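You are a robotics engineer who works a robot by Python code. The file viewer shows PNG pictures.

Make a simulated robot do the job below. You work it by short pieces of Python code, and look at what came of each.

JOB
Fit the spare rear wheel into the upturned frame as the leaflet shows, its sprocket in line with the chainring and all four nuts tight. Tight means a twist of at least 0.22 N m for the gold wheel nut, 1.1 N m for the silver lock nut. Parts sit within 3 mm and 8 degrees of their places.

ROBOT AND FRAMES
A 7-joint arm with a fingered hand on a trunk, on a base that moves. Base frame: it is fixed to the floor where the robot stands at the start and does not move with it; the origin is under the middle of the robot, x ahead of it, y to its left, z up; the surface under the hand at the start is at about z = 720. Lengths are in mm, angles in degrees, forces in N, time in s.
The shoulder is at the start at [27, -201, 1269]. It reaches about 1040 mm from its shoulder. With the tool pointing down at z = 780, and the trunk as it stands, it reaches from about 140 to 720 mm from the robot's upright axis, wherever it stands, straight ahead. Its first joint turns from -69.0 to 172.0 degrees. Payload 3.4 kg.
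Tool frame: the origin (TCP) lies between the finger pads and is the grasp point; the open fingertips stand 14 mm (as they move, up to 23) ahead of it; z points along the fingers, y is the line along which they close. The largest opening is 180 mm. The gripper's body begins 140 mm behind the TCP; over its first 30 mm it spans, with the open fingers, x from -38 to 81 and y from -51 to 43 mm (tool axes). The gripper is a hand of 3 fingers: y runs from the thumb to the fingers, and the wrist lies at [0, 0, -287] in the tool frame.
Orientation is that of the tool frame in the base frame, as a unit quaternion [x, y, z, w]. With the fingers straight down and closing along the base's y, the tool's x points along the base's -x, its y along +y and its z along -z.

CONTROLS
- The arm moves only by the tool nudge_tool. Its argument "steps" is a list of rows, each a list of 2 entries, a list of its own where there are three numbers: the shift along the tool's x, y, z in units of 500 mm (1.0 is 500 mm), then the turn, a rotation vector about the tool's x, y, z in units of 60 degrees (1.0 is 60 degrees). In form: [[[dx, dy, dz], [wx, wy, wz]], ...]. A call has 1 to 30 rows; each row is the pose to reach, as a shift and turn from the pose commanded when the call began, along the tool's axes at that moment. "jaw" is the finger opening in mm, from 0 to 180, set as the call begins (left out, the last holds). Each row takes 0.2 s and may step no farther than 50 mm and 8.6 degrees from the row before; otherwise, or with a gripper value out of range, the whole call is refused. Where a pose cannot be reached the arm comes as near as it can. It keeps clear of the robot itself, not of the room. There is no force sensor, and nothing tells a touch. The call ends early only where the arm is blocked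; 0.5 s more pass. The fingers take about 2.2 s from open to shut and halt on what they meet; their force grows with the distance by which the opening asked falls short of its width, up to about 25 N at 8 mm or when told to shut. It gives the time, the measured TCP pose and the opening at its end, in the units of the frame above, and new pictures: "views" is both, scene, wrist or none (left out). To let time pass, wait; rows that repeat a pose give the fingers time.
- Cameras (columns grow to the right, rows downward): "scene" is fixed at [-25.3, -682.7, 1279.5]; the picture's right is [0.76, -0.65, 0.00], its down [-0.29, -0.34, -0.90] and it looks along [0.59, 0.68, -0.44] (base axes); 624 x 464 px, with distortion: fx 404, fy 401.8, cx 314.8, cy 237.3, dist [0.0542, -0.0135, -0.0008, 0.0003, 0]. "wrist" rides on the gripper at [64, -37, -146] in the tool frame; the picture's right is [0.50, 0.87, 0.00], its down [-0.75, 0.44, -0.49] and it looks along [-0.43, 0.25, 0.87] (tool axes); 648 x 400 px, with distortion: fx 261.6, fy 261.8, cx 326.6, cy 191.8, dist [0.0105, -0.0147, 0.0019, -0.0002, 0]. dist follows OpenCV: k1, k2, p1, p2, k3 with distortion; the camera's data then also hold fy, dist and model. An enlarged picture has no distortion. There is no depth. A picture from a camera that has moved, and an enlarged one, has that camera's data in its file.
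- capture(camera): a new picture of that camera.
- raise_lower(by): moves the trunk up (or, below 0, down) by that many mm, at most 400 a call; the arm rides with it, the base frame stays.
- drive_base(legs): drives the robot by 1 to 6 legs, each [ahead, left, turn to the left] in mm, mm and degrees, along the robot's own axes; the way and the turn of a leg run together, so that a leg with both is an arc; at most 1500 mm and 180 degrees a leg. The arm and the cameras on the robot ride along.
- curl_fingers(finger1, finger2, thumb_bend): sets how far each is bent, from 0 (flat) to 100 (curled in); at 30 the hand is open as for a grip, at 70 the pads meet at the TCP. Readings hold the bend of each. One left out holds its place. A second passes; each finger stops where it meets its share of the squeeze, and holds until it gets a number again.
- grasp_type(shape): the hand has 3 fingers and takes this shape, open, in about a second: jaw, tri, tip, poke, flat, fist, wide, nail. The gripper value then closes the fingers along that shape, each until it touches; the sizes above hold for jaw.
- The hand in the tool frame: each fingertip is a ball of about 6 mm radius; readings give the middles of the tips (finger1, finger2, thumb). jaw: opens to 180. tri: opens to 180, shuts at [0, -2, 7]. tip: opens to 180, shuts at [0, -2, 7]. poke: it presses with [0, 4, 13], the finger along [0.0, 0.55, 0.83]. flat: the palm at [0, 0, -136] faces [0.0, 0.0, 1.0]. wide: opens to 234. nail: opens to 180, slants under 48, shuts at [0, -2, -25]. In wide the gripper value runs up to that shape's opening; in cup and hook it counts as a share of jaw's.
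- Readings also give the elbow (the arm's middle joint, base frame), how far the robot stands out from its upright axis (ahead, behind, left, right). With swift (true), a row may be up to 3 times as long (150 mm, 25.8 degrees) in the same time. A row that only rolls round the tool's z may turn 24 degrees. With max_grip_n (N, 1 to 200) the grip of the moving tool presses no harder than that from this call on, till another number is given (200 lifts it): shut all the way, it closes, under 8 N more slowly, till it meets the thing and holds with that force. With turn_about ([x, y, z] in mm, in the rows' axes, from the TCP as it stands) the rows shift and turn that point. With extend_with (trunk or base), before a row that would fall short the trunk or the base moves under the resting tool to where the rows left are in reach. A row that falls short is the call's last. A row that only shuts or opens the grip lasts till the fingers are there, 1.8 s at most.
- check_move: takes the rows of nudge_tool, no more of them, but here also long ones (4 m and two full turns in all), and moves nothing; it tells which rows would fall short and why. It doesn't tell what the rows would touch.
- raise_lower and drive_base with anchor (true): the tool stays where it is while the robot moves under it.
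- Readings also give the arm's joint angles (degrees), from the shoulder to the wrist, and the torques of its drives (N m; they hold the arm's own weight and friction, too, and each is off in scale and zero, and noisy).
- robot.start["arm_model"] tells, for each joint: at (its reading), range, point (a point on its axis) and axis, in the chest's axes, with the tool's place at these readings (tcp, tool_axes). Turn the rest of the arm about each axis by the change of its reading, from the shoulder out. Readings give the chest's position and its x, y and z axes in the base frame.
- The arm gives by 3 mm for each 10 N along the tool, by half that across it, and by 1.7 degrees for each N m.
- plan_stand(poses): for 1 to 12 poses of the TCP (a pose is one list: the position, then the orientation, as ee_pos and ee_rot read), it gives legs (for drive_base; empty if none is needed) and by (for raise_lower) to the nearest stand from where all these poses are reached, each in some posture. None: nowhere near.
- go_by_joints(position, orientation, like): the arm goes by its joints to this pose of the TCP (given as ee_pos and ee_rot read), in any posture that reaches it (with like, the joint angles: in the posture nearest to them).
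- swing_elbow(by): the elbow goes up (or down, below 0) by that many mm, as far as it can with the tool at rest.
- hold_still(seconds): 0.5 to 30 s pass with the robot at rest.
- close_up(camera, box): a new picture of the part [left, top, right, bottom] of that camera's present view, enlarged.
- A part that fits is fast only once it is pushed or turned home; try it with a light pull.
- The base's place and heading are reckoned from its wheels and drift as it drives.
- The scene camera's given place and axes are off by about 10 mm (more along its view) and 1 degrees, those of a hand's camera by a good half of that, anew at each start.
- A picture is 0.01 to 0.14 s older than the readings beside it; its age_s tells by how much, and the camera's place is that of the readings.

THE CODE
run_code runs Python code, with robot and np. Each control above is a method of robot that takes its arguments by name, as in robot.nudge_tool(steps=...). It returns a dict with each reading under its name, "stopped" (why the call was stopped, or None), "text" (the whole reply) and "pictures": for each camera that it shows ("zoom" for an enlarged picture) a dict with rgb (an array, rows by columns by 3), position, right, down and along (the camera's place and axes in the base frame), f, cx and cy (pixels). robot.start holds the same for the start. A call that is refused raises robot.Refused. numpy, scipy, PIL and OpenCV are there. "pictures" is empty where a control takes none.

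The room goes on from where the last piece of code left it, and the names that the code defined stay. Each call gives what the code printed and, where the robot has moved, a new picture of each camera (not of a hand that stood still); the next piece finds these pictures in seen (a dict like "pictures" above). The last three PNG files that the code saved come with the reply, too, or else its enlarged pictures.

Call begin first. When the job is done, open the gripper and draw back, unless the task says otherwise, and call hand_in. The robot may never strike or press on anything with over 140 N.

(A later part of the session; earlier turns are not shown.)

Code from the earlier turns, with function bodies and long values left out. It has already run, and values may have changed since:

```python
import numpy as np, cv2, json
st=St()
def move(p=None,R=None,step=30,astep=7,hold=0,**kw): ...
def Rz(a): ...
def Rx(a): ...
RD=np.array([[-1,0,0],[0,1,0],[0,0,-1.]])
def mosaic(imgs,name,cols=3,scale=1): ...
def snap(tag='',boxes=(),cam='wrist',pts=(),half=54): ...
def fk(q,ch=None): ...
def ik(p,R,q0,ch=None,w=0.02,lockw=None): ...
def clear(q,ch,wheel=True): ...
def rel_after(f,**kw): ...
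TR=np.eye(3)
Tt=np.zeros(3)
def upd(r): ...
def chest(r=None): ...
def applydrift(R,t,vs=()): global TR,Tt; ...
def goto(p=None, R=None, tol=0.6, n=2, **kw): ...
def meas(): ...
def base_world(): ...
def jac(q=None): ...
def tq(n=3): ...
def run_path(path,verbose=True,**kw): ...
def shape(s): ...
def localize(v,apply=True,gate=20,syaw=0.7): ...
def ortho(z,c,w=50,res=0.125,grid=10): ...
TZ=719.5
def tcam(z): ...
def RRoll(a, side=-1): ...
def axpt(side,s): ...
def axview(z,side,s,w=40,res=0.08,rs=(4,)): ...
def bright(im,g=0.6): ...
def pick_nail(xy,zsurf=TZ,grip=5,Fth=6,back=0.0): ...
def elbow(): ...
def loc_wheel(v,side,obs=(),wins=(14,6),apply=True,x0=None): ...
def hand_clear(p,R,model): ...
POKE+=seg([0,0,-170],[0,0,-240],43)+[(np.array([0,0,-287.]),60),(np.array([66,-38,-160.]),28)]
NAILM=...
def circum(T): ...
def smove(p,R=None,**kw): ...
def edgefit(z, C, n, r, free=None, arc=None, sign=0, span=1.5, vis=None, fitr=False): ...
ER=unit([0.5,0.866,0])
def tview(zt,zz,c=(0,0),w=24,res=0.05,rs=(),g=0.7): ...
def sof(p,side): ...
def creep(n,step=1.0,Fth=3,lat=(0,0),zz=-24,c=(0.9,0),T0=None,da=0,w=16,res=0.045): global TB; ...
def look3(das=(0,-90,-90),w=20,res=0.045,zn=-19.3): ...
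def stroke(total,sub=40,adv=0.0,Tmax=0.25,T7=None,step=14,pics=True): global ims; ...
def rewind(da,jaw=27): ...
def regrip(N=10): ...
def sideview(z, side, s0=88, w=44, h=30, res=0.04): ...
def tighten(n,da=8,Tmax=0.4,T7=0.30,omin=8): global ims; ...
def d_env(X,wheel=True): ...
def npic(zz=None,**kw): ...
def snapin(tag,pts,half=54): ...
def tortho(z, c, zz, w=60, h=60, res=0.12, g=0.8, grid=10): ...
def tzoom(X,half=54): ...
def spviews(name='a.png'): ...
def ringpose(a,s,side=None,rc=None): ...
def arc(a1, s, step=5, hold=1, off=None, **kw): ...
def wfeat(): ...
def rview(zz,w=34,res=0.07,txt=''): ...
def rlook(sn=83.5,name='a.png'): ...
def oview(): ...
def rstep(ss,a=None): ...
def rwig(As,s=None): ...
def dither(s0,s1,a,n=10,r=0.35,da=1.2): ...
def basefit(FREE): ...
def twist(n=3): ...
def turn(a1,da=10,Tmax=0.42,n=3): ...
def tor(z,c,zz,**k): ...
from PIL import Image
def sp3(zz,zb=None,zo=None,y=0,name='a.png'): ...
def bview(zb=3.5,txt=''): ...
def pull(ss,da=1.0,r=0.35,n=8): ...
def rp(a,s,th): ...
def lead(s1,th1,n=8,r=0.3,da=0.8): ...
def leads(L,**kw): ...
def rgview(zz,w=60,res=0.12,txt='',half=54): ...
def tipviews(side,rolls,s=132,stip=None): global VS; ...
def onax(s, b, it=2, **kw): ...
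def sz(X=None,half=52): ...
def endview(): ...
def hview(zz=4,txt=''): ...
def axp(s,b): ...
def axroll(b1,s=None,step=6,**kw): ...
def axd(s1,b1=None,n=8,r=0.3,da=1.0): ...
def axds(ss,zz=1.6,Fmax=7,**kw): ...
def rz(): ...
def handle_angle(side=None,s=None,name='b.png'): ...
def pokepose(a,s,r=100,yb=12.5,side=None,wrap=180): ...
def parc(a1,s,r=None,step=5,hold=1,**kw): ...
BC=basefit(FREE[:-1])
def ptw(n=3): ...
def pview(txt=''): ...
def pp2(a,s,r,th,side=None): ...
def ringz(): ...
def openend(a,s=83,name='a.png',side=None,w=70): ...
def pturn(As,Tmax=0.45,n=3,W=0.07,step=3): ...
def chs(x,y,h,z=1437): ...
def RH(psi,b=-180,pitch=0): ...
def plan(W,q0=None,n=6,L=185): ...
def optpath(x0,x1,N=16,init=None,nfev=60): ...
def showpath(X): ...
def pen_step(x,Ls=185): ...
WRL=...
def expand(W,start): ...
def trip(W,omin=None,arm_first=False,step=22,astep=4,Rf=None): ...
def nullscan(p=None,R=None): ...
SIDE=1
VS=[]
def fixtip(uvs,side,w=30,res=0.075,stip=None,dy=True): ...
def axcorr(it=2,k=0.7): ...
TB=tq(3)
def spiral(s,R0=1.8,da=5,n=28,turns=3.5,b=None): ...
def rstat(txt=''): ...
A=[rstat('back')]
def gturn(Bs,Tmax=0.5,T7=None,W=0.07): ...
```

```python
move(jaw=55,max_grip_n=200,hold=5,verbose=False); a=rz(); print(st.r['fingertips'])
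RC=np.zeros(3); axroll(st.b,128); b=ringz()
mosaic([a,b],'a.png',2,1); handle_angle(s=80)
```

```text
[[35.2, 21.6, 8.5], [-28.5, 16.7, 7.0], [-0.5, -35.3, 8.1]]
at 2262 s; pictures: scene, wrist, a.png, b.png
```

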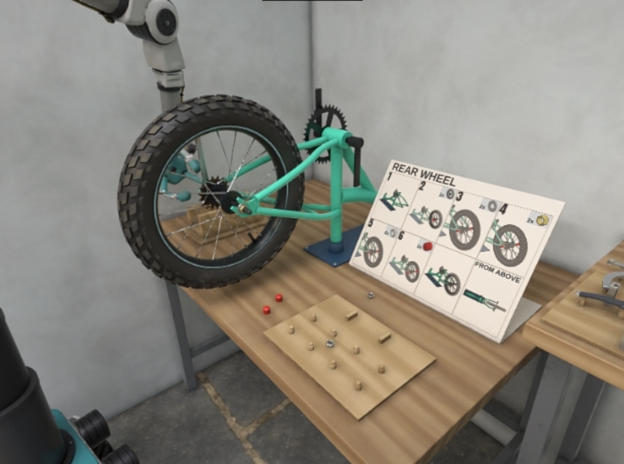

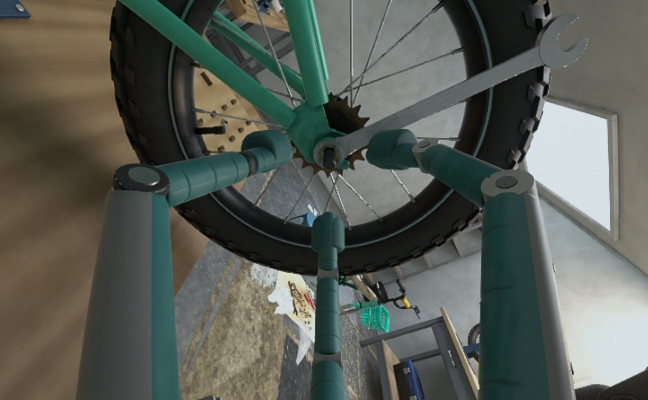

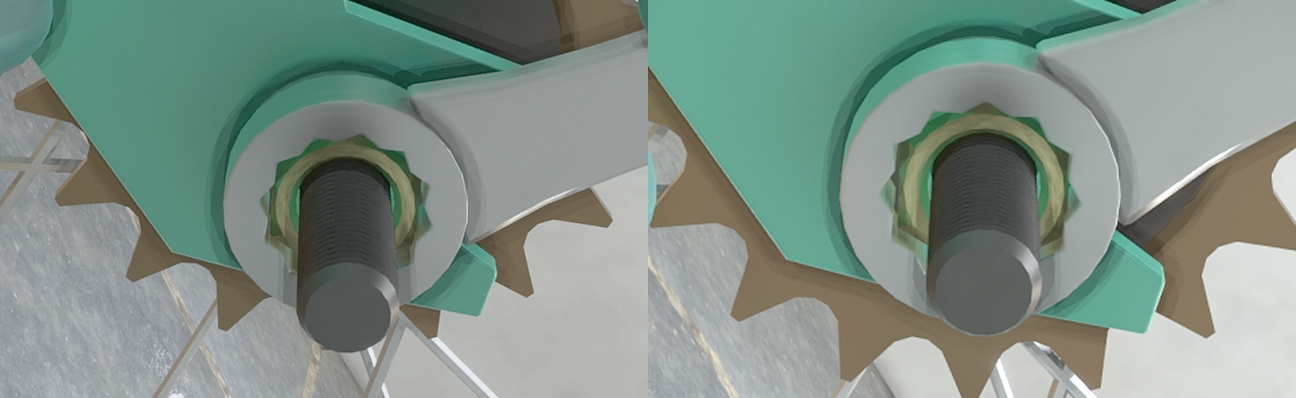

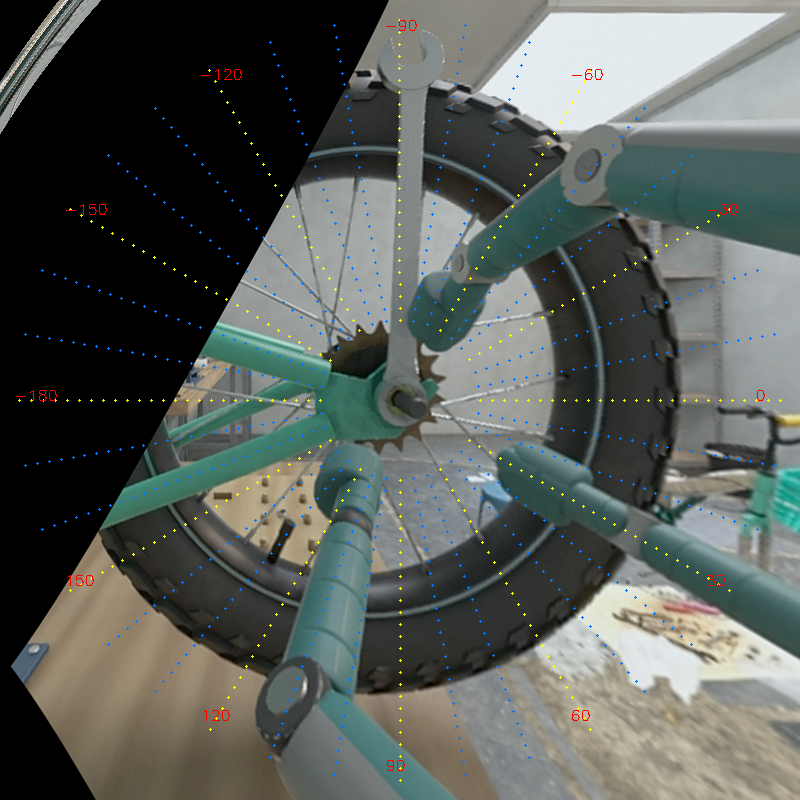

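```python
def pokepose(a,s,r=100,side=None):
    side=SIDE if side is None else side; R0=RRoll(a+180,side); R=R0@Rz(st.dl)
    C=np.array([0,-7,0.])     # where the bar's trailing edge meets the thumb
    return axpt(side,s)+R0@np.array([r,-6,0])-R@C,R
st.dl=0; q=st.q.copy()
for a in (-100,-80,-60,-40,-20,-12):
    for s in (104,69.3):
        p,R=pokepose(a,s); q0=q.copy(); q0[6]=a+180; qq,e=ik(p,R,q0,chest()); print(a,s,qq.round(0),round(e,1),clear(qq,chest()),hand_clear(p,R,POKE))
```

```text
-100 104 [  48.   89. -119.   89.  -79.  109.   84.] 0.0 (np.float64(107.01189993111075), (3, 'wall')) {'tire': 91, 'table': 270, 'axle': 53, 'stays': 84, 'stand': 209}
-100 69.3 [  46.   91. -121.   92.  -80.  105.   84.] 0.0 (np.float64(91.31158815135691), (4, 'frame')) {'tire': 65, 'table': 270, 'axle': 39, 'stays': 64, 'stand': 209}
-80 104 [  49.   88. -120.   94.  -77.  108.  110.] 0.0 (np.float64(106.31712422254316), (3, 'wall')) {'tire': 91, 'table': 255, 'axle': 52, 'stays': 86, 'stand': 214}
-80 69.3 [  46.   90. -121.   96.  -78.  104.  110.] 0.0 (np.float64(91.98698981313098), (4, 'frame')) {'tire': 66, 'table': 255, 'axle': 39, 'stays': 64, 'stand': 214}
-60 104 [  48.   84. -121.   96.  -74.  105.  134.] 0.0 (np.float64(105.66678142756757), (3, 'wall')) {'tire': 91, 'table': 237, 'axle': 52, 'stays': 86, 'stand': 204}
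-60 69.3 [  46.   86. -122.   98.  -75.  101.  134.] 0.0 (np.float64(95.30426618690083), (4, 'frame')) {'tire': 66, 'table': 237, 'axle': 38, 'stays': 64, 'stand': 212}
-40 104 [  47.   80. -122.   95.  -71.  101.  156.] 0.0 (np.float64(105.1392891815716), (3, 'wall')) {'tire': 92, 'table': 220, 'axle': 51, 'stays': 85, 'stand': 189}
-40 69.3 [  45.   81. -124.   97.  -72.   97.  157.] 0.0 (np.float64(102.92037809712585), (4, 'frame')) {'tire': 66, 'table': 220, 'axle': 38, 'stays': 62, 'stand': 201}
-20 104 [  62.   69. -147.   91.  -61.   91.  172.] 4.8 (np.float64(67.19001351664298), (2, 'wall')) {'tire': 92, 'table': 205, 'axle': 51, 'stays': 83, 'stand': 174}
-20 69.3 [  59.   70. -147.   93.  -63.   88.  172.] 8.3 (np.float64(78.5374574432766), (2, 'wall')) {'tire': 67, 'table': 205, 'axle': 38, 'stays': 59, 'stand': 184}
-12 104 [  58.   65. -147.   84.  -57.   91.  172.] 28.8 (np.float64(58.186614093816615), (2, 'wall')) {'tire': 92, 'table': 200, 'axle': 51, 'stays': 82, 'stand': 168}
-12 69.3 [  55.   67. -147.   86.  -58.   87.  172.] 31.9 (np.float64(70.08929290043005), (2, 'wall')) {'tire': 67, 'table': 200, 'axle': 38, 'stays': 58, 'stand': 175}
at 2262 s; pictures: none, as the robot has not moved
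```

```python
DLF=lambda a: float(np.interp(a,[-60,-15],[0,-17]))
def pokepose(a,s,r=100,side=None):
    side=SIDE if side is None else side; R0=RRoll(a+180,side); R=R0@Rz(DLF(a))
    return axpt(side,s)+R0@np.array([r,-6,0])-R@np.array([0,-7,0.]),R
def ptw(n=3):
    T=tq(n)[4:]-np.array([1,np.cos(np.radians(st.a)),np.sin(np.radians(st.a))])@BC
    pp,RR,pts,axs=fk(st.q,chest()); r=(pp+RR@np.array([0,-7,-9.])-pts[5])/1000; R0=RR@Rz(-DLF(st.a))
    A=np.array([[axs[j]@np.cross(r,R0[:,0]),axs[j]@np.cross(r,R0[:,1]),axs[j]@R0[:,2]] for j in (4,5,6)])
    Fx,Fy,M=np.linalg.solve(A,T); return st.rr/1000*Fy,Fx,Fy,M
shape('poke')
p,R=pokepose(-102,122); smove(p,R,hold=1,verbose=False); st.a,st.s,st.rr=-102,122,100; print(st.q.round(0))
parc(-102,104); FREE=[]
for a in (-96,-82,-68,-54,-40,-27,-15):
    parc(a,104,step=4); FREE.append(wfeat()); print(a,st.q.round(0),FREE[-1]['T'][4:].round(2),round(clear(st.q,chest())[0]),st.fail)
BC=basefit(FREE); parc(-103,104,step=8); parc(-100,104); print(st.q.round(0),np.round(ptw(),2))
Image.fromarray(pview()).save('a.png')
```

```text
clear 94 (3, 'wall') elbow [ 429.  349. 1398.]
[  51.   89. -120.   89.  -79.  110.   82.]
-96 [  49.   90. -120.   91.  -78.  108.   90.] [0.2 0.6 0.3] 111 False
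-82 [  49.   88. -120.   95.  -77.  108.  108.] [0.2 0.6 0.3] 111 False
-68 [  48.   86. -119.   96.  -75.  106.  125.] [0.1 0.6 0.3] 109 False
-54 [  46.   84. -119.   97.  -73.  104.  139.] [0.2 0.5 0.3] 109 False
-40 [  45.   80. -120.   96.  -72.  101.  150.] [0.1 0.5 0.3] 110 False
-27 [  44.   77. -120.   94.  -70.   99.  158.] [0.2 0.5 0.3] 109 False
-15 [  44.   73. -123.   92.  -68.   97.  165.] [0.2 0.5 0.3] 104 False
base res [0. 0. 0.]
[  46.   90. -116.   91.  -79.  109.   84.] [-0.   0.  -0.1 -0. ]
at 2283 s; pictures: scene, wrist, a.png
```

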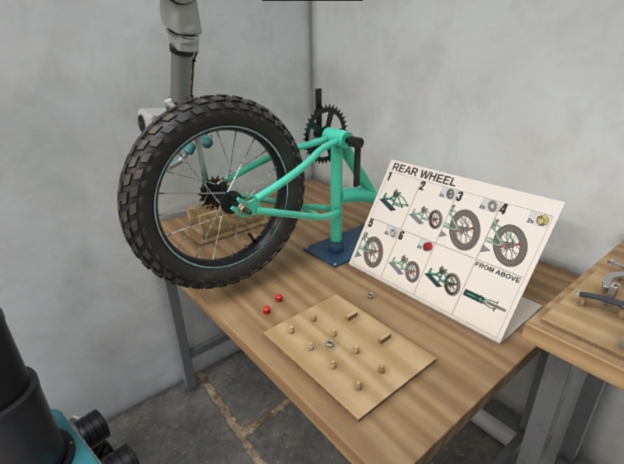

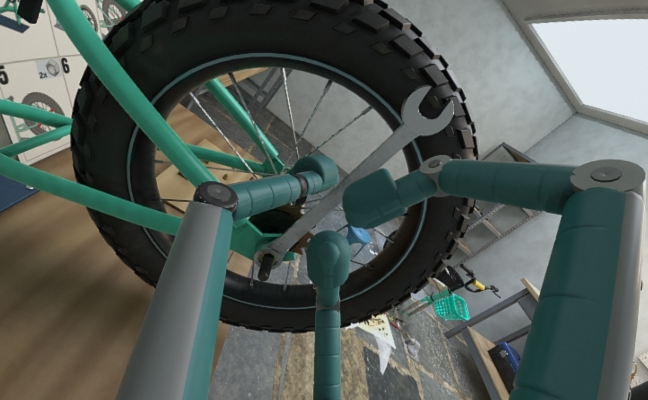

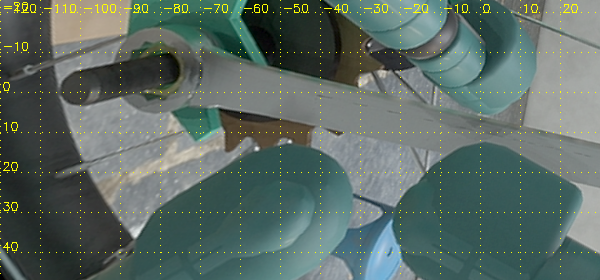

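```python
def nview(txt=''):
    z=robot.close_up(camera='wrist',box=[230,20,470,330])['pictures']['zoom']; im=bright(z['rgb'],0.7); im=cv2.resize(im,None,fx=520/im.shape[0],fy=520/im.shape[0]); cv2.putText(im,txt,(10,510),0,0.6,(255,255,0),2); return im
parc(-100,69.5,step=3); A=[nview('in')]
parc(-91.5,69.5,step=2); A.append(nview('near')); print(np.round(ptw(1),2))
upd(robot.curl_fingers(finger1=88,finger2=88)); print(st.r['fingertips']); upd(robot.hold_still(seconds=1.5)); print(st.r['fingertips'],np.round(ptw(1),2)); A.append(nview('notch'))
mosaic(A,'a.png',3,1); Image.fromarray(ringz()).save('b.png')
```

```text
[ 0.  -0.4  0.2  0.1]
[[4.0, -1.2, -23.3], [-4.2, -1.3, -22.9], [0.1, -0.9, 8.4]]
[[3.4, -3.2, -16.7], [-3.9, -3.9, -17.6], [-0.4, -2.2, 7.5]] [-0.   0.  -0.2  0. ]
at 2289 s; pictures: scene, wrist, b.png
```

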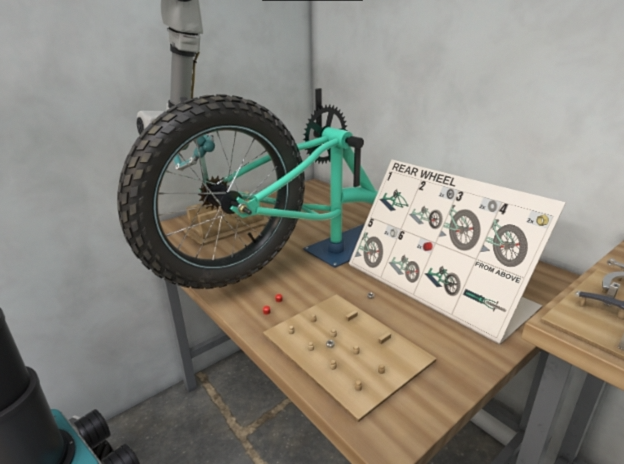

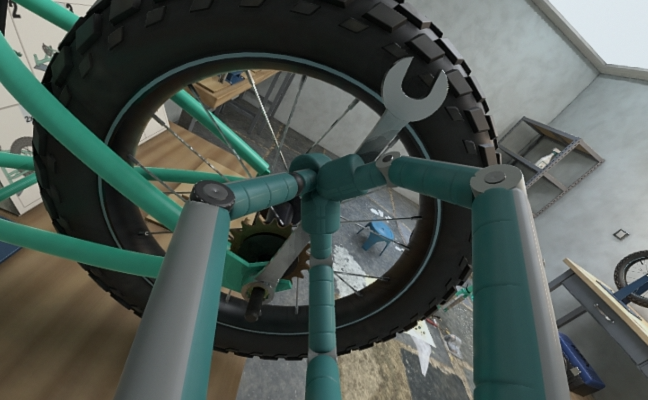

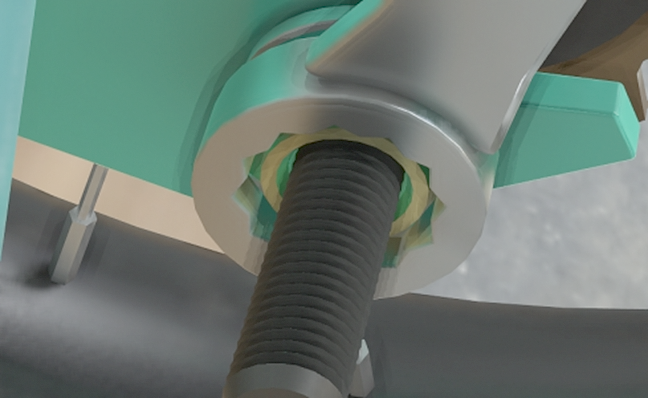

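```python
o=pturn([-86,-80,-70,-60,-50,-42,-34,-27,-21,-15],Tmax=0.5)
```

```text
a Tnut Fx Fy tips s
(-86, -0.02, 0.0, -0.3, [[3.4, -3.2, -16.7], [-3.9, -3.9, -17.6], [-0.4, -2.2, 7.5]], 67.0)
(-80, 0.28, -0.7, 2.7, [[3.8, -5.6, -15.8], [-3.3, -5.1, -16.9], [0.0, -3.8, 8.4]], 67.1)
(-70, 0.33, 0.0, 3.1, [[3.8, -5.6, -15.8], [-3.3, -5.1, -16.9], [-0.6, -4.8, 9.1]], 68.0)
(-60, 0.39, -0.4, 3.5, [[3.8, -5.6, -15.8], [-3.3, -5.1, -16.9], [-0.6, -4.8, 9.1]], 67.8)
(-50, 0.39, 0.6, 3.5, [[3.8, -5.6, -15.8], [-3.3, -5.1, -16.9], [-0.6, -4.8, 9.1]], 67.7)
(-42, 0.46, 0.6, 4.1, [[3.8, -5.6, -15.8], [-3.3, -5.1, -16.9], [-0.6, -4.8, 9.1]], 70.0)
(-34, 0.43, 0.0, 3.8, [[4.5, -4.7, -17.3], [-3.4, -5.2, -16.6], [-0.6, -4.8, 9.1]], 68.3)
(-27, 0.5, 0.8, 4.4, [[4.5, -4.7, -17.3], [-2.7, -6.2, -17.5], [-0.6, -4.8, 9.1]], 69.2)
(-21, 0.53, 0.8, 4.6, [[4.5, -4.7, -17.3], [-2.7, -6.2, -17.5], [0.1, -6.4, 9.2]], 68.3)
at 2309 s; pictures: scene, wrist, a.png
```

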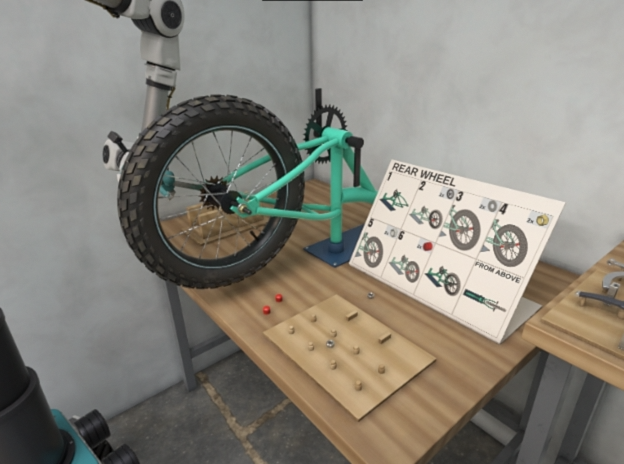

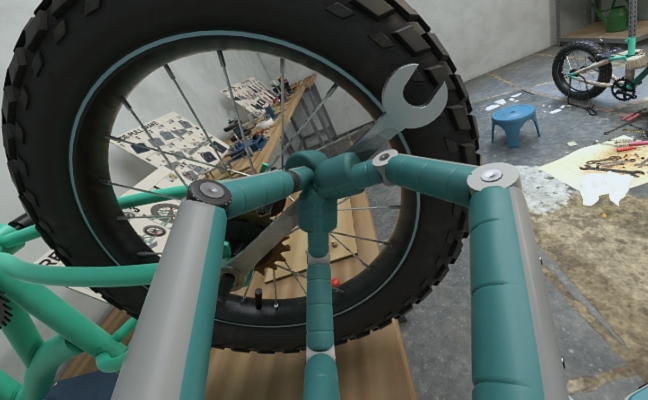

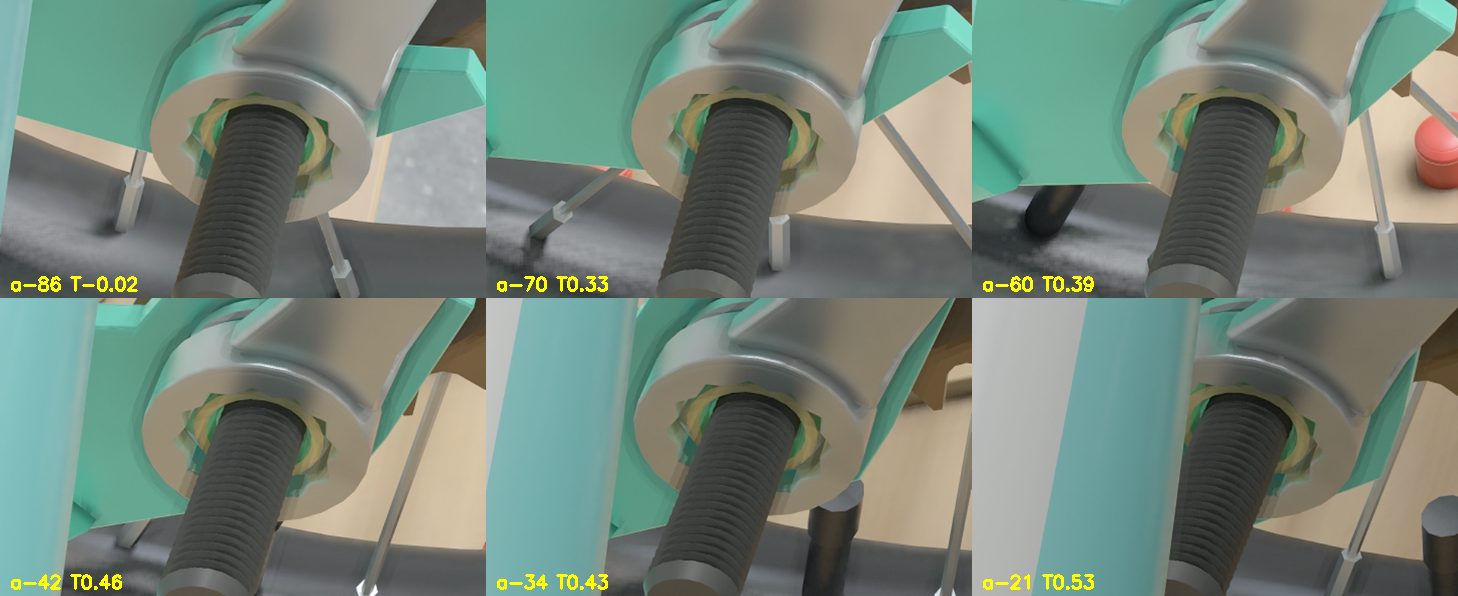

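```python
o=pturn([-24,-27],Tmax=2,n=2)
shape('poke'); upd(robot.hold_still(seconds=1)); print(st.r['fingertips'])
parc(-38,st.s,step=3); parc(-38,128); print(st.fail)
shape('jaw'); move(jaw=50,hold=3,verbose=False)
st.off=np.array([1.2,1.2,0.3]); RC=np.zeros(3)
p,R=axp(128,66); smove(p,R,hold=1,verbose=False); st.s,st.b=128,66; print(st.q.round(0))
Image.fromarray(ringz()).save('c.png'); handle_angle(s=80)
```

```text
a Tnut Fx Fy tips s
(-24, 0.12, 0.7, 0.6, [[4.1, -4.1, -15.8], [-2.7, -5.6, -17.1], [-0.2, -4.6, 9.0]], 67.8)
(-27, 0.01, -0.5, -0.6, [[4.1, -4.1, -15.8], [-2.7, -5.6, -17.1], [0.2, -4.2, 9.2]], 66.9)
[[14.3, 8.0, -46.0], [-13.4, 8.5, -45.5], [0.4, -0.4, 8.0]]
False
  clear 84 (3, 'wall') elbow [ 398.  403. 1316.]
[  40.   73. -119.   73.  -72.  102.   67.]
at 2323 s; pictures: scene, wrist, a.png, c.png, b.png
```

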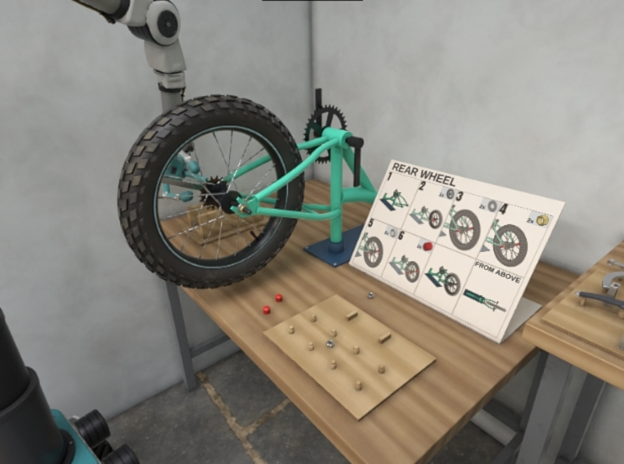

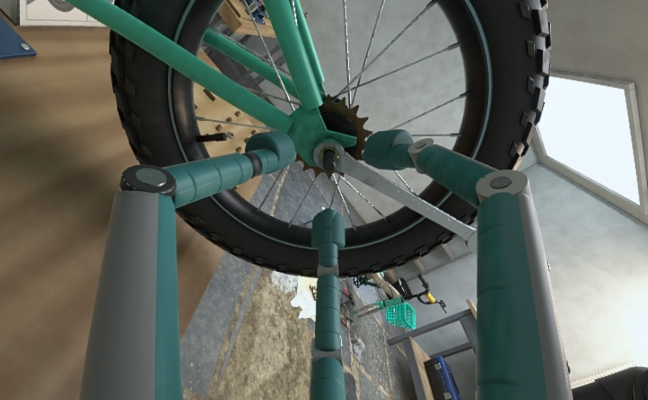

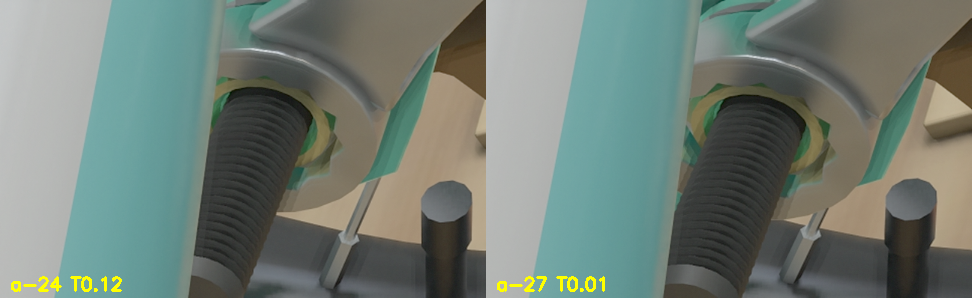

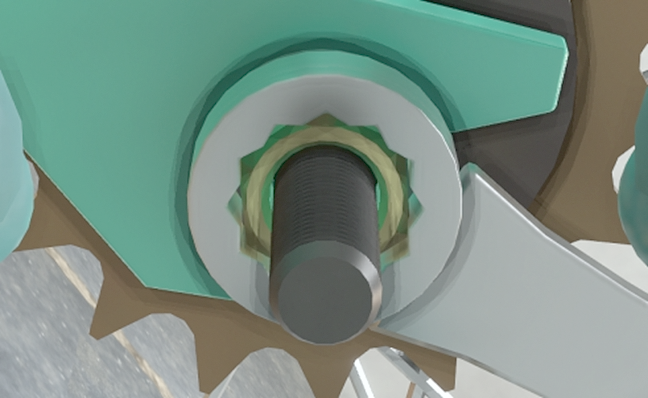

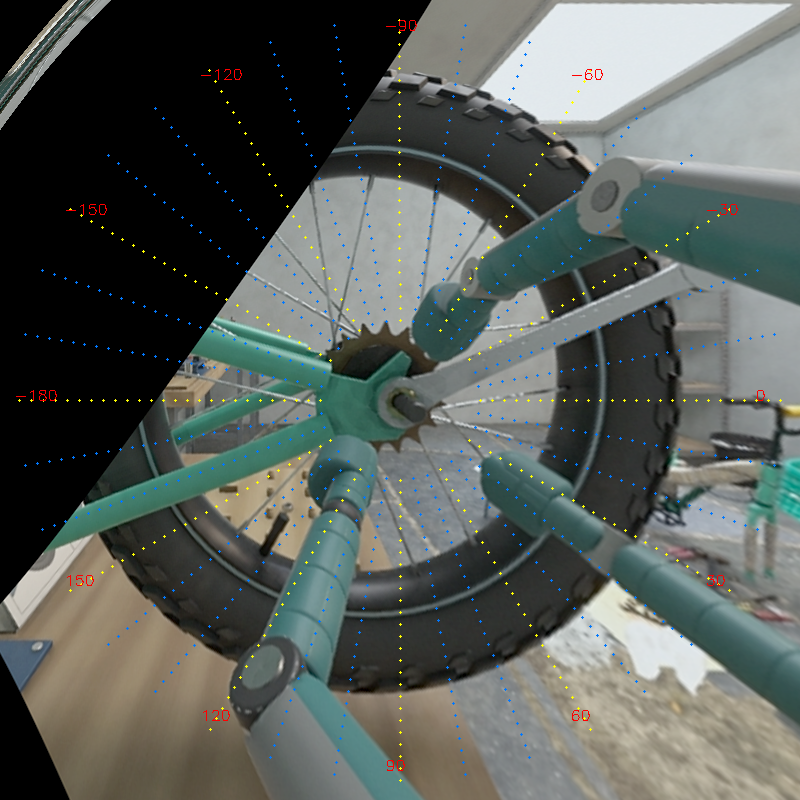

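```python
SPL_A=-24; TRL2,TtL2,baseL2=TR.copy(),Tt.copy(),base_world(); print(baseL2)
axroll(66,145); axroll(-120,145,step=20)
def rev(W,start):
    # the same stations, gone through backwards: the arm first, then the base
    P=[start]+list(W); return [tuple(P[i-1][:3])+tuple(P[i-1][3:]) for i in range(len(P)-1,0,-1)]
START=(-144,70,-1, 354,-90,1280, 90,-180)
WLR=rev(WRL,START); WLR[0]=(-146,224,98)+WLR[0][3:]
for w in WLR: print(w)
trip(WLR[:5],arm_first=True,step=35,astep=6)
```

```text
(np.float64(-143.6957903291377), np.float64(226.40188053100644), np.float64(98.7880297794742))
(-146, 224, 98, 255, 220, 995, 253, -160)
(-160, 207, 90, 205, 240, 1035, 228, -164)
(-168, 190, 80, 178, 262, 1090, 202, -168)
(-177, 171, 68, 165, 278, 1175, 187, -172)
(-186, 152, 56, 172, 250, 1285, 174, -175)
(-195, 128, 40, 180, 140, 1355, 158, -178)
(-190, 105, 24, 185, 20, 1370, 137, -180)
(-170, 85, 10, 230, -30, 1365, 116, -180)
(-144, 70, -1, 300, -60, 1340, 100, -180)
(-144, 70, -1, 354, -90, 1280, 90, -180)
arm [-144  226   99] [253 219 995] [  30   77 -106   83  -59  101 -149] clr 85 (3, 'wall') open 48.6 ch 1435
base [-144  226   99] [253 219 995] [  30   77 -106   83  -59  101 -149] clr 85 (3, 'wall') open 48.6 ch 1435
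arm [-144  226   99] [ 205  238 1036] [  24   87 -105   89  -38   94 -155] clr 127 (3, 'wall') open 48.6 ch 1436
base [-162  204   90] [ 200  238 1038] [  35   80 -103   82  -43  105 -147] clr 125 (3, 'wall') open 48.6 ch 1435
arm [-162  204   90] [ 183  262 1089] [  29   93 -104   92  -22   96 -155] clr 109 (4, 'frame') open 48.6 ch 1434
base [-165  189   80] [ 183  262 1088] [  36   84  -96   86  -28  103 -142] clr 93 (2, 'wheel') open 48.6 ch 1434
arm [-165  189   80] [ 165  278 1175] [  34   99  -95  103  -16   94 -143] clr 117 (3, 'wheel') open 48.6 ch 1436
base [-179  172   68] [ 165  277 1175] [  41   83  -85   94  -21  100 -126] clr 69 (3, 'wheel') open 48.6 ch 1435
arm [-179  172   68] [ 173  251 1284] [  41  104  -84  110  -10   95 -128] clr 114 (3, 'wheel') open 48.6 ch 1436
base [-183  153   56] [ 173  251 1284] [  46   84  -74  102  -15   97 -111] clr 88 (3, 'wheel') open 48.6 ch 1435
at 2349 s; pictures: scene, wrist
```

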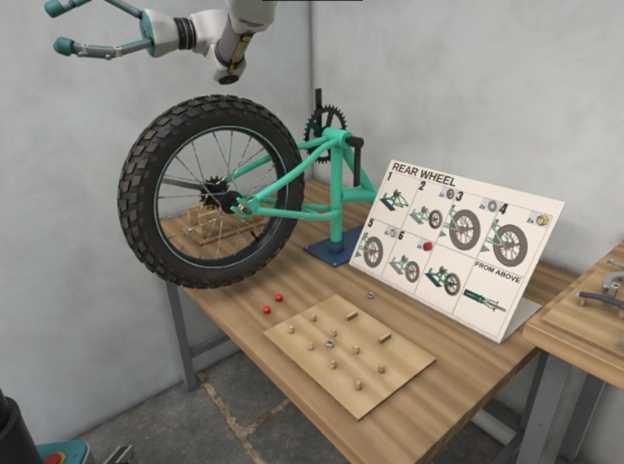

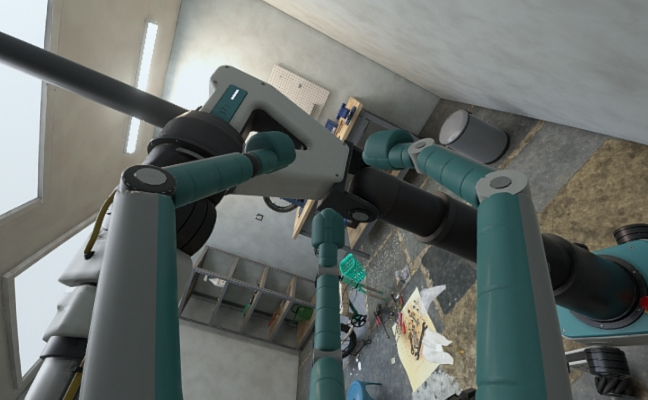

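```python
trip(WLR[5:],arm_first=True,step=35,astep=6)
SIDE=-1; STL=104.2
rel_after(robot.raise_lower,by=-150); print(clear(st.q,chest()))
v=snap('R'); print(loc_wheel(v,-1,wins=(20,10,6),apply=False))
```

```text
arm [-183  153   56] [ 180  139 1356] [  43  115  -82  115   -4   98 -128] clr 117 (4, 'wheel') open 48.6 ch 1435
base [-199  128   40] [ 176  145 1357] [  47   83  -64  104  -11   96 -104] clr 118 (4, 'wheel') open 48.6 ch 1435
arm [-196  123   41] [ 188   15 1369] [  41  115  -79  112    0   98 -129] clr 187 (4, 'wheel') open 48.6 ch 1435
base [-191  105   24] [ 190   15 1369] [  45   84  -61  105   -9   93 -104] clr 185 (4, 'wheel') open 48.6 ch 1435
arm [-191  105   24] [ 225  -25 1365] [  40  102  -68  109    3   84 -119] clr 212 (2, 'scam') open 48.6 ch 1435
base [-170   87   10] [ 225  -24 1366] [  45   78  -59  105  -10   80 -100] clr 98 (2, 'scam') open 48.6 ch 1435
arm [-170   87   10] [ 300  -67 1337] [  39   83  -58  100   -4   74 -108] clr 86 (2, 'scam') open 48.6 ch 1435
base [-141   71   -1] [ 301  -68 1338] [ 48  67 -60  98 -14  73 -98] clr 74 (2, 'scam') open 48.6 ch 1434
arm [-141   71   -1] [ 352  -89 1279] [  42   66  -60   93  -14   68 -104] clr 73 (2, 'scam') open 48.6 ch 1434
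base [-141   71   -1] [ 352  -89 1279] [  42   66  -60   93  -14   68 -104] clr 73 (2, 'scam') open 48.6 ch 1434
None [-146.5, 70.3, -2.0] [-140.4, 63.9, 1283.9] [584.0, 290.0, 269.0, 597.0]
t=2378 p [ 354.2  -87.8 1130.5] err [0. 0. 0.] werr [0.0, 0.0, 0.0] open 48.6 q [ 26.6  55.9 -30.6  90.2 -31.   73.8 -90.4]
(np.float64(89.84883796065887), (2, 'scam'))
loc_wheel [-5.78, -13.34, -0.91, 1.2] 164 med 0.06 []
[ -5.8 -13.3  -0.9   1.2]
at 2378 s; pictures: scene, wrist
```

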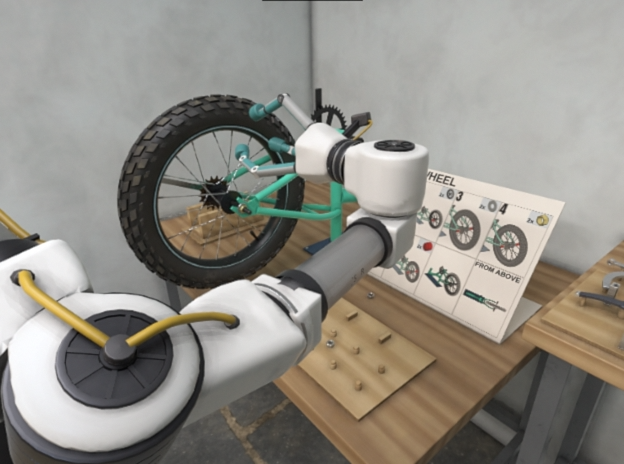

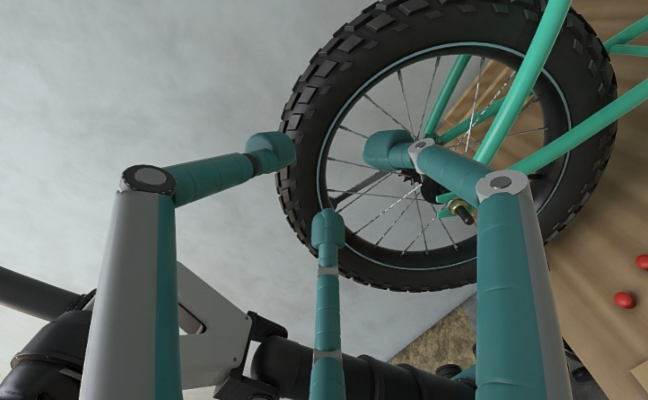

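```python
loc_wheel(v,-1,wins=(20,10,6),apply=True)
rel_after(robot.raise_lower,by=-143); print(clear(st.q,chest()),elbow().round(0),base_world())
st.off=np.zeros(3); RC=np.zeros(3)
smove(axpt(-1,135),RRoll(-180,-1),hold=1,verbose=False); st.s,st.b=135,-180; print(st.q.round(0))
def tip3(rolls,s,w=30):
    global VS
    VS=[]
    for b in rolls:
        axroll(b,s,step=18); VS.append(snap('tip',pts=[axpt(SIDE,STL-4)],half=44)); print(st.q.round(0),st.fail)
    mosaic([bright(axview(v['zc'][0],SIDE,STL+2,w=w,res=0.075),0.6) for v in VS],'a.png',3,1)
tip3([-180,-60,60],135)
mosaic([bright(axview(v['zc'][0],SIDE,85,w=30,res=0.075,rs=(8.66,)),0.6) for v in VS],'b.png',3,1)
```

```text
loc_wheel [-5.78, -13.34, -0.91, 1.2] 164 med 0.06 []
None [-146.5, 70.4, -2.0] [-107.5, 64.8, 1141.2] [585.0, 290.0, 269.0, 573.0]
t=2380 p [ 347.6 -101.4  988.7] err [0. 0. 0.] werr [0.0, 0.0, 0.0] open 48.6 q [ 22.4  49.4 -13.8  94.8 -40.9  78.1 -82.1]
(np.float64(98.36155124886938), (2, 'scam')) [  -8. -429.  904.] (np.float64(-143.8573842699335), np.float64(64.74071205175474), np.float64(-1.6240230919196756))
  clear 116 (2, 'scam') elbow [  -0. -409.  885.]
[ 23.  46. -17.  95. -44.  75. -83.]
[ 23.  46. -17.  95. -44.  75. -83.] False
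[ 34.  62. -43.  99. -23.  64.  21.] False
[ 50.  70. -67. 102.  -9.  60. 129.] False
at 2386 s; pictures: scene, wrist, a.png, b.png
```

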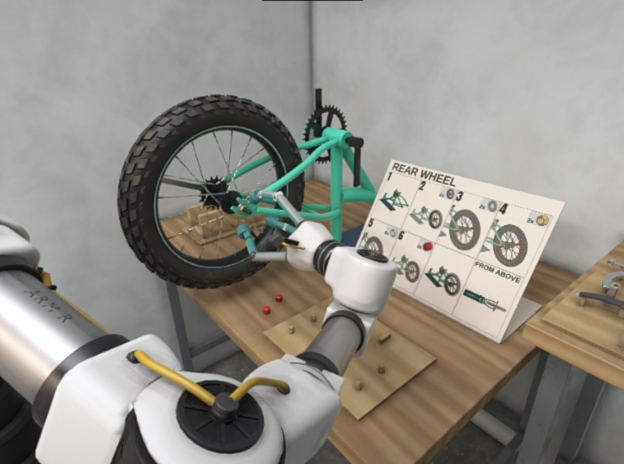

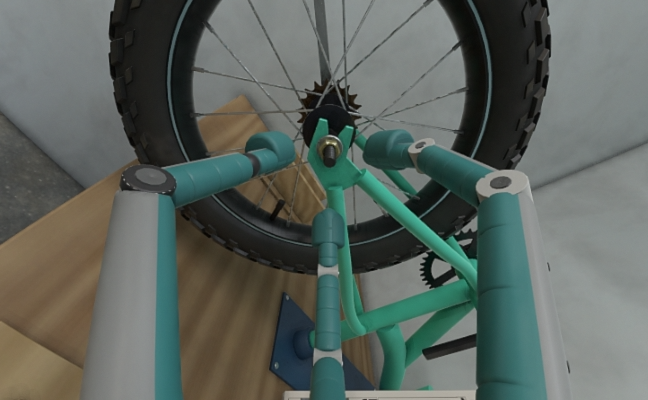

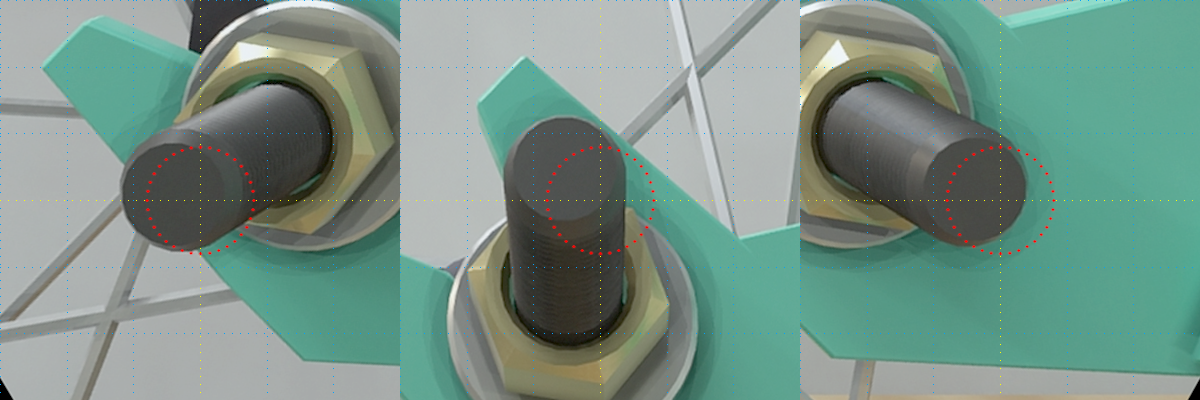

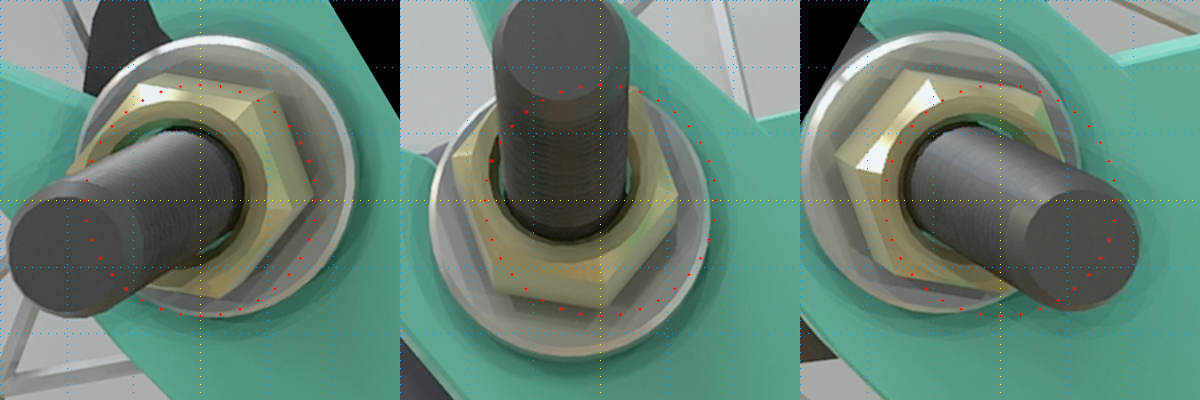

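```python
d=fixtip([(176,197),(165,169),(175,192)],-1,stip=STL+2)
applydrift(np.eye(3),d,VS)
print(RD)
```

```text
tip [351.5 -36.3 970.7] shift [ 2.1  1.4 -1. ]
[[-1.  0.  0.]
 [ 0.  1.  0.]
 [ 0.  0. -1.]]
at 2386 s; pictures: none, as the robot has not moved
```

```python
axroll(0,150,step=18)
R=RD.copy()
smove((355,-130,955),Rx(70)@R,verbose=False); smove((380,-220,900),Rx(35)@R,verbose=False)
shape('nail'); move(jaw=27,hold=2,verbose=False)
smove((500,-200,850),R,hold=1,verbose=False); print(st.q.round(0))
v=snap('bench'); localize(v,apply=False)
print(hand_clear(np.array([584,-158,700.]),R,NAILM))
smove((575,-158,770),R,hold=2,verbose=False); print(st.q.round(0))
v=snap('s1',pts=[[584,-158,TZ+8]],half=40); Image.fromarray(bright(ortho(v['zc'][0],[584,-158,TZ+8],50,0.08),0.8)).save('a.png')
```

```text
Traceback (most recent call last):
  File "code321", line 1, in <module>
    axroll(0,150,step=18)
    ~~~~~~^^^^^^^^^^^^^^^
  File "code271", line 7, in axroll
    run_path(path+[path[-1]]*2,verbose=False,**kw); st.b=b1; st.s=s
    ~~~~~~~~^^^^^^^^^^^^^^^^^^^^^^^^^^^^^^^^^^^^^^
  File "code65", line 10, in run_path
    r=upd(robot.nudge_tool(steps=rows_for(seg),**kw))
          ~~~~~~~~~~~~~~~~^^^^^^^^^^^^^^^^^^^^^^^^^^
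Refused: row 1 steps farther than a row can; nothing moved
at 2386 s; pictures: scene, wrist
```

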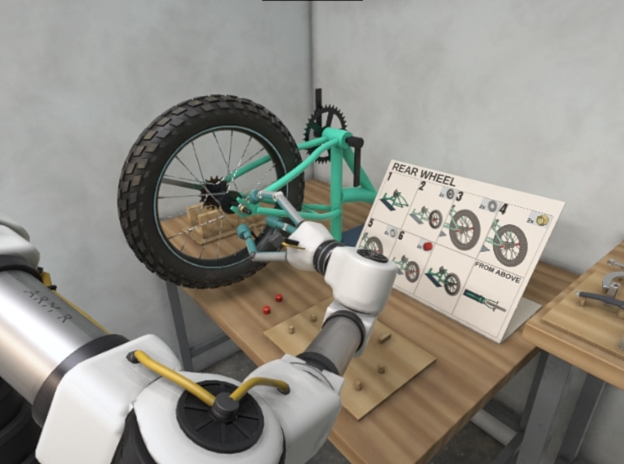

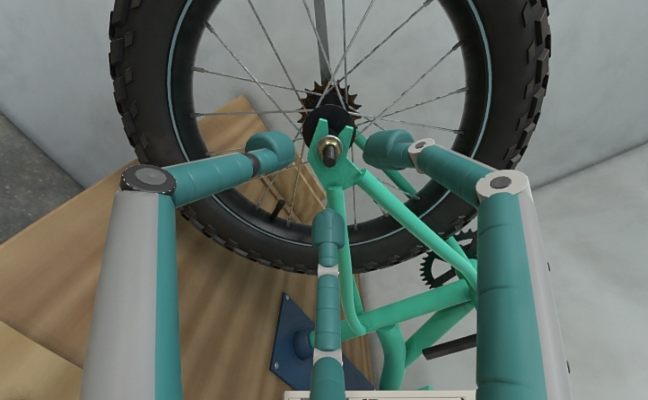

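```python
axroll(0,150,step=8)
R=RD.copy()
smove((355,-130,955),Rx(70)@R,verbose=False); smove((380,-220,900),Rx(35)@R,verbose=False)
shape('nail'); move(jaw=27,hold=2,verbose=False)
smove((500,-200,850),R,hold=1,verbose=False); print(st.q.round(0))
v=snap('bench'); localize(v,apply=False)
print(hand_clear(np.array([584,-158,700.]),R,NAILM))
smove((575,-158,770),R,hold=2,verbose=False); print(st.q.round(0))
v=snap('s1',pts=[[584,-158,TZ+8]],half=40); Image.fromarray(bright(ortho(v['zc'][0],[584,-158,TZ+8],50,0.08),0.8)).save('a.png')
```

```text
clear 47 (2, 'scam') elbow [   7. -502. 1060.]
  clear 60 (2, 'scam') elbow [  41. -495. 1088.]
  clear 108 (4, 'leaf') elbow [ 197. -389. 1105.]
[ 89.  44. -76.  75. -98.  96. 118.]
localize [-0.81, 0.73, -0.19, -0.55] n 177 inl 146 med 0.34
{'tire': 142, 'table': -2, 'axle': 192, 'stays': 104, 'stand': 467}
  clear 24 (4, 'leaf') elbow [ 250. -310. 1074.]
[  86.   30.  -78.   52. -102.   88.  110.]
at 2399 s; pictures: scene, wrist, a.png
```

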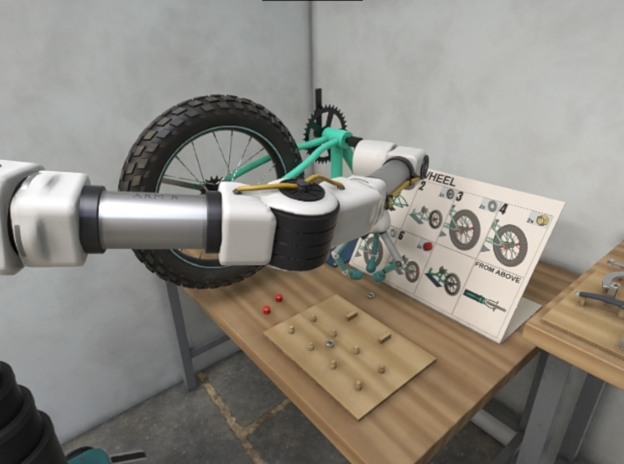

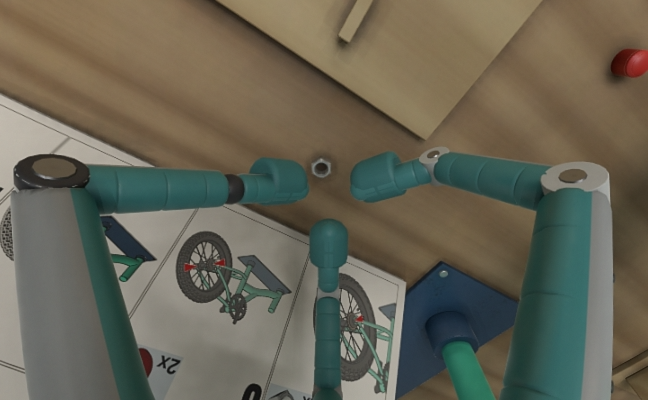

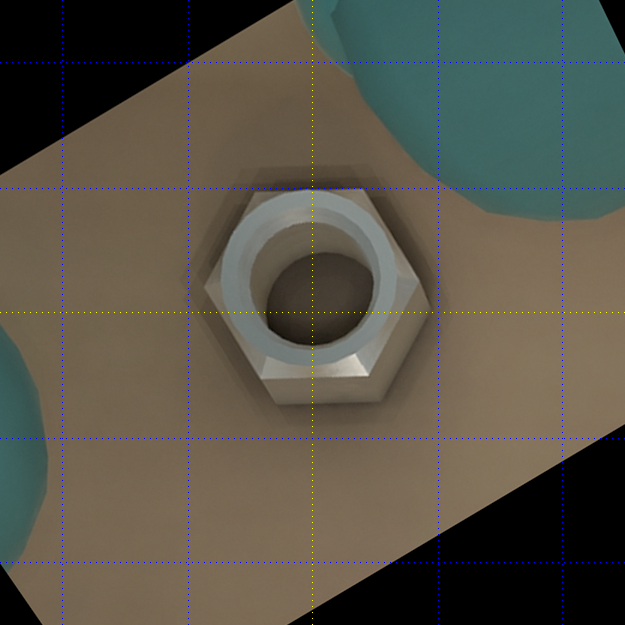

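```python
Rn=Rz(31)@RD
move((587.2,-158.5,760),Rn,hold=1,verbose=False); goto((587.2,-158.5,722),Rn,step=10)
v=snap('s1',pts=[[587,-158,TZ+8]],half=40); zt=tcam(v['z'][0]); zz=v['tp'][2]-(TZ+7+2); print(zz,v['tp'])
mosaic([tview(zt,zz,(0.85,0),30,0.06,(7.0,)),bright(ortho(v['zc'][0],[587.2,-158.5,TZ+9],30,0.06,5),0.8)],'a.png',2,1)
```

```text
t=2403 p [ 587.2 -158.3  722. ] err [-0.1  1.5 -0.5] werr [0.33, 0.09, 0.12] open 27.1 q [  83.2   26.   -79.1   44.  -102.2   83.9   74.8]
-6.341101586947389 [ 587.8 -158.3  722.2]
at 2403 s; pictures: scene, wrist, a.png
```

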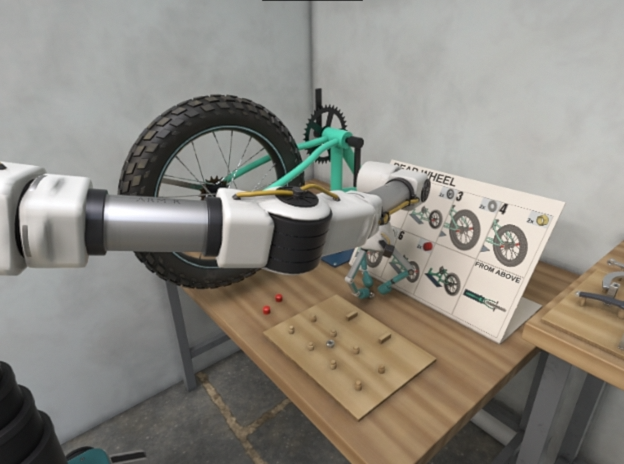

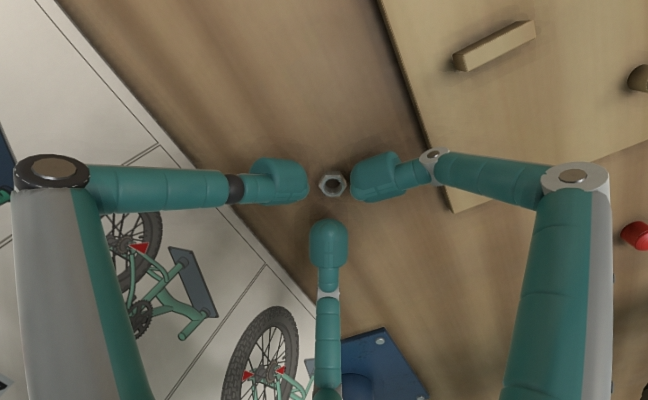

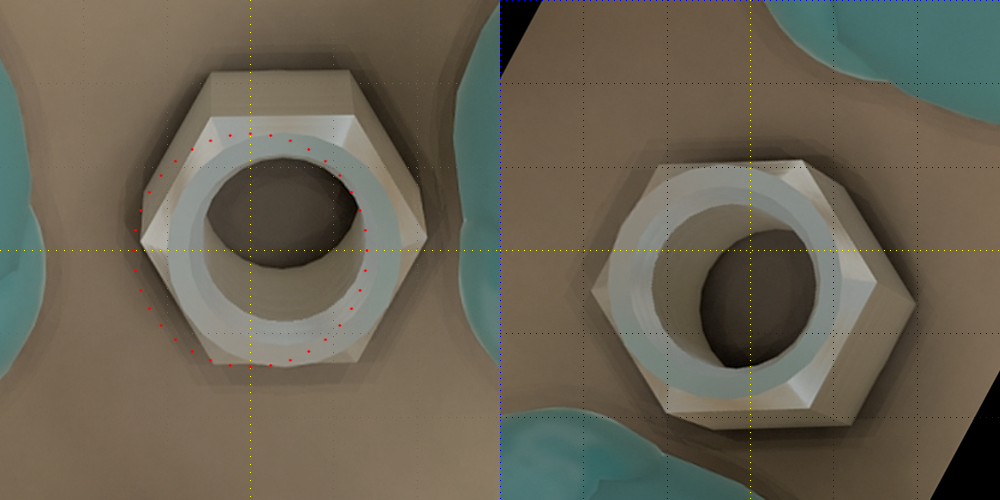

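```python
c=v['tp']+v['tR']@(ER*2.0); print(c)
pick_nail(c[:2])
```

```text
[ 586.1 -157.3  722.2]
t=2405 p [ 587.4 -157.   705.9] err [ 0.5  1.5 -1. ] werr [0.22, 0.06, 0.12] open 27.1 q [  82.    25.6  -79.2   43.4 -102.4   82.6   74.6]
[(-703.6, 0.5), (-703.4, 0.1), (-703.1, 1.0), (-703.0, 2.1), (-703.0, 3.7), (-703.1, 5.6), (-703.4, 6.2)]
t=2414 p [ 586.6 -158.1  700.8] err [-0.3  0.4  2.4] werr [0.03, -0.11, -0.02] open 14.7 q [  81.5   25.5  -79.3   43.2 -102.6   81.9   74.6]
t=2414 p [ 585.6 -157.2  713.3] err [-1.3  1.3 -1.1] werr [0.03, -0.11, -0.02] open 13.7 q [  82.6   26.   -79.2   44.4 -102.4   83.2   75.2]
[[11.4, 5.2, -25.1], [-9.6, 5.9, -26.3], [0.2, -12.0, -25.6]]
at 2414 s; pictures: scene, wrist, a.png
```

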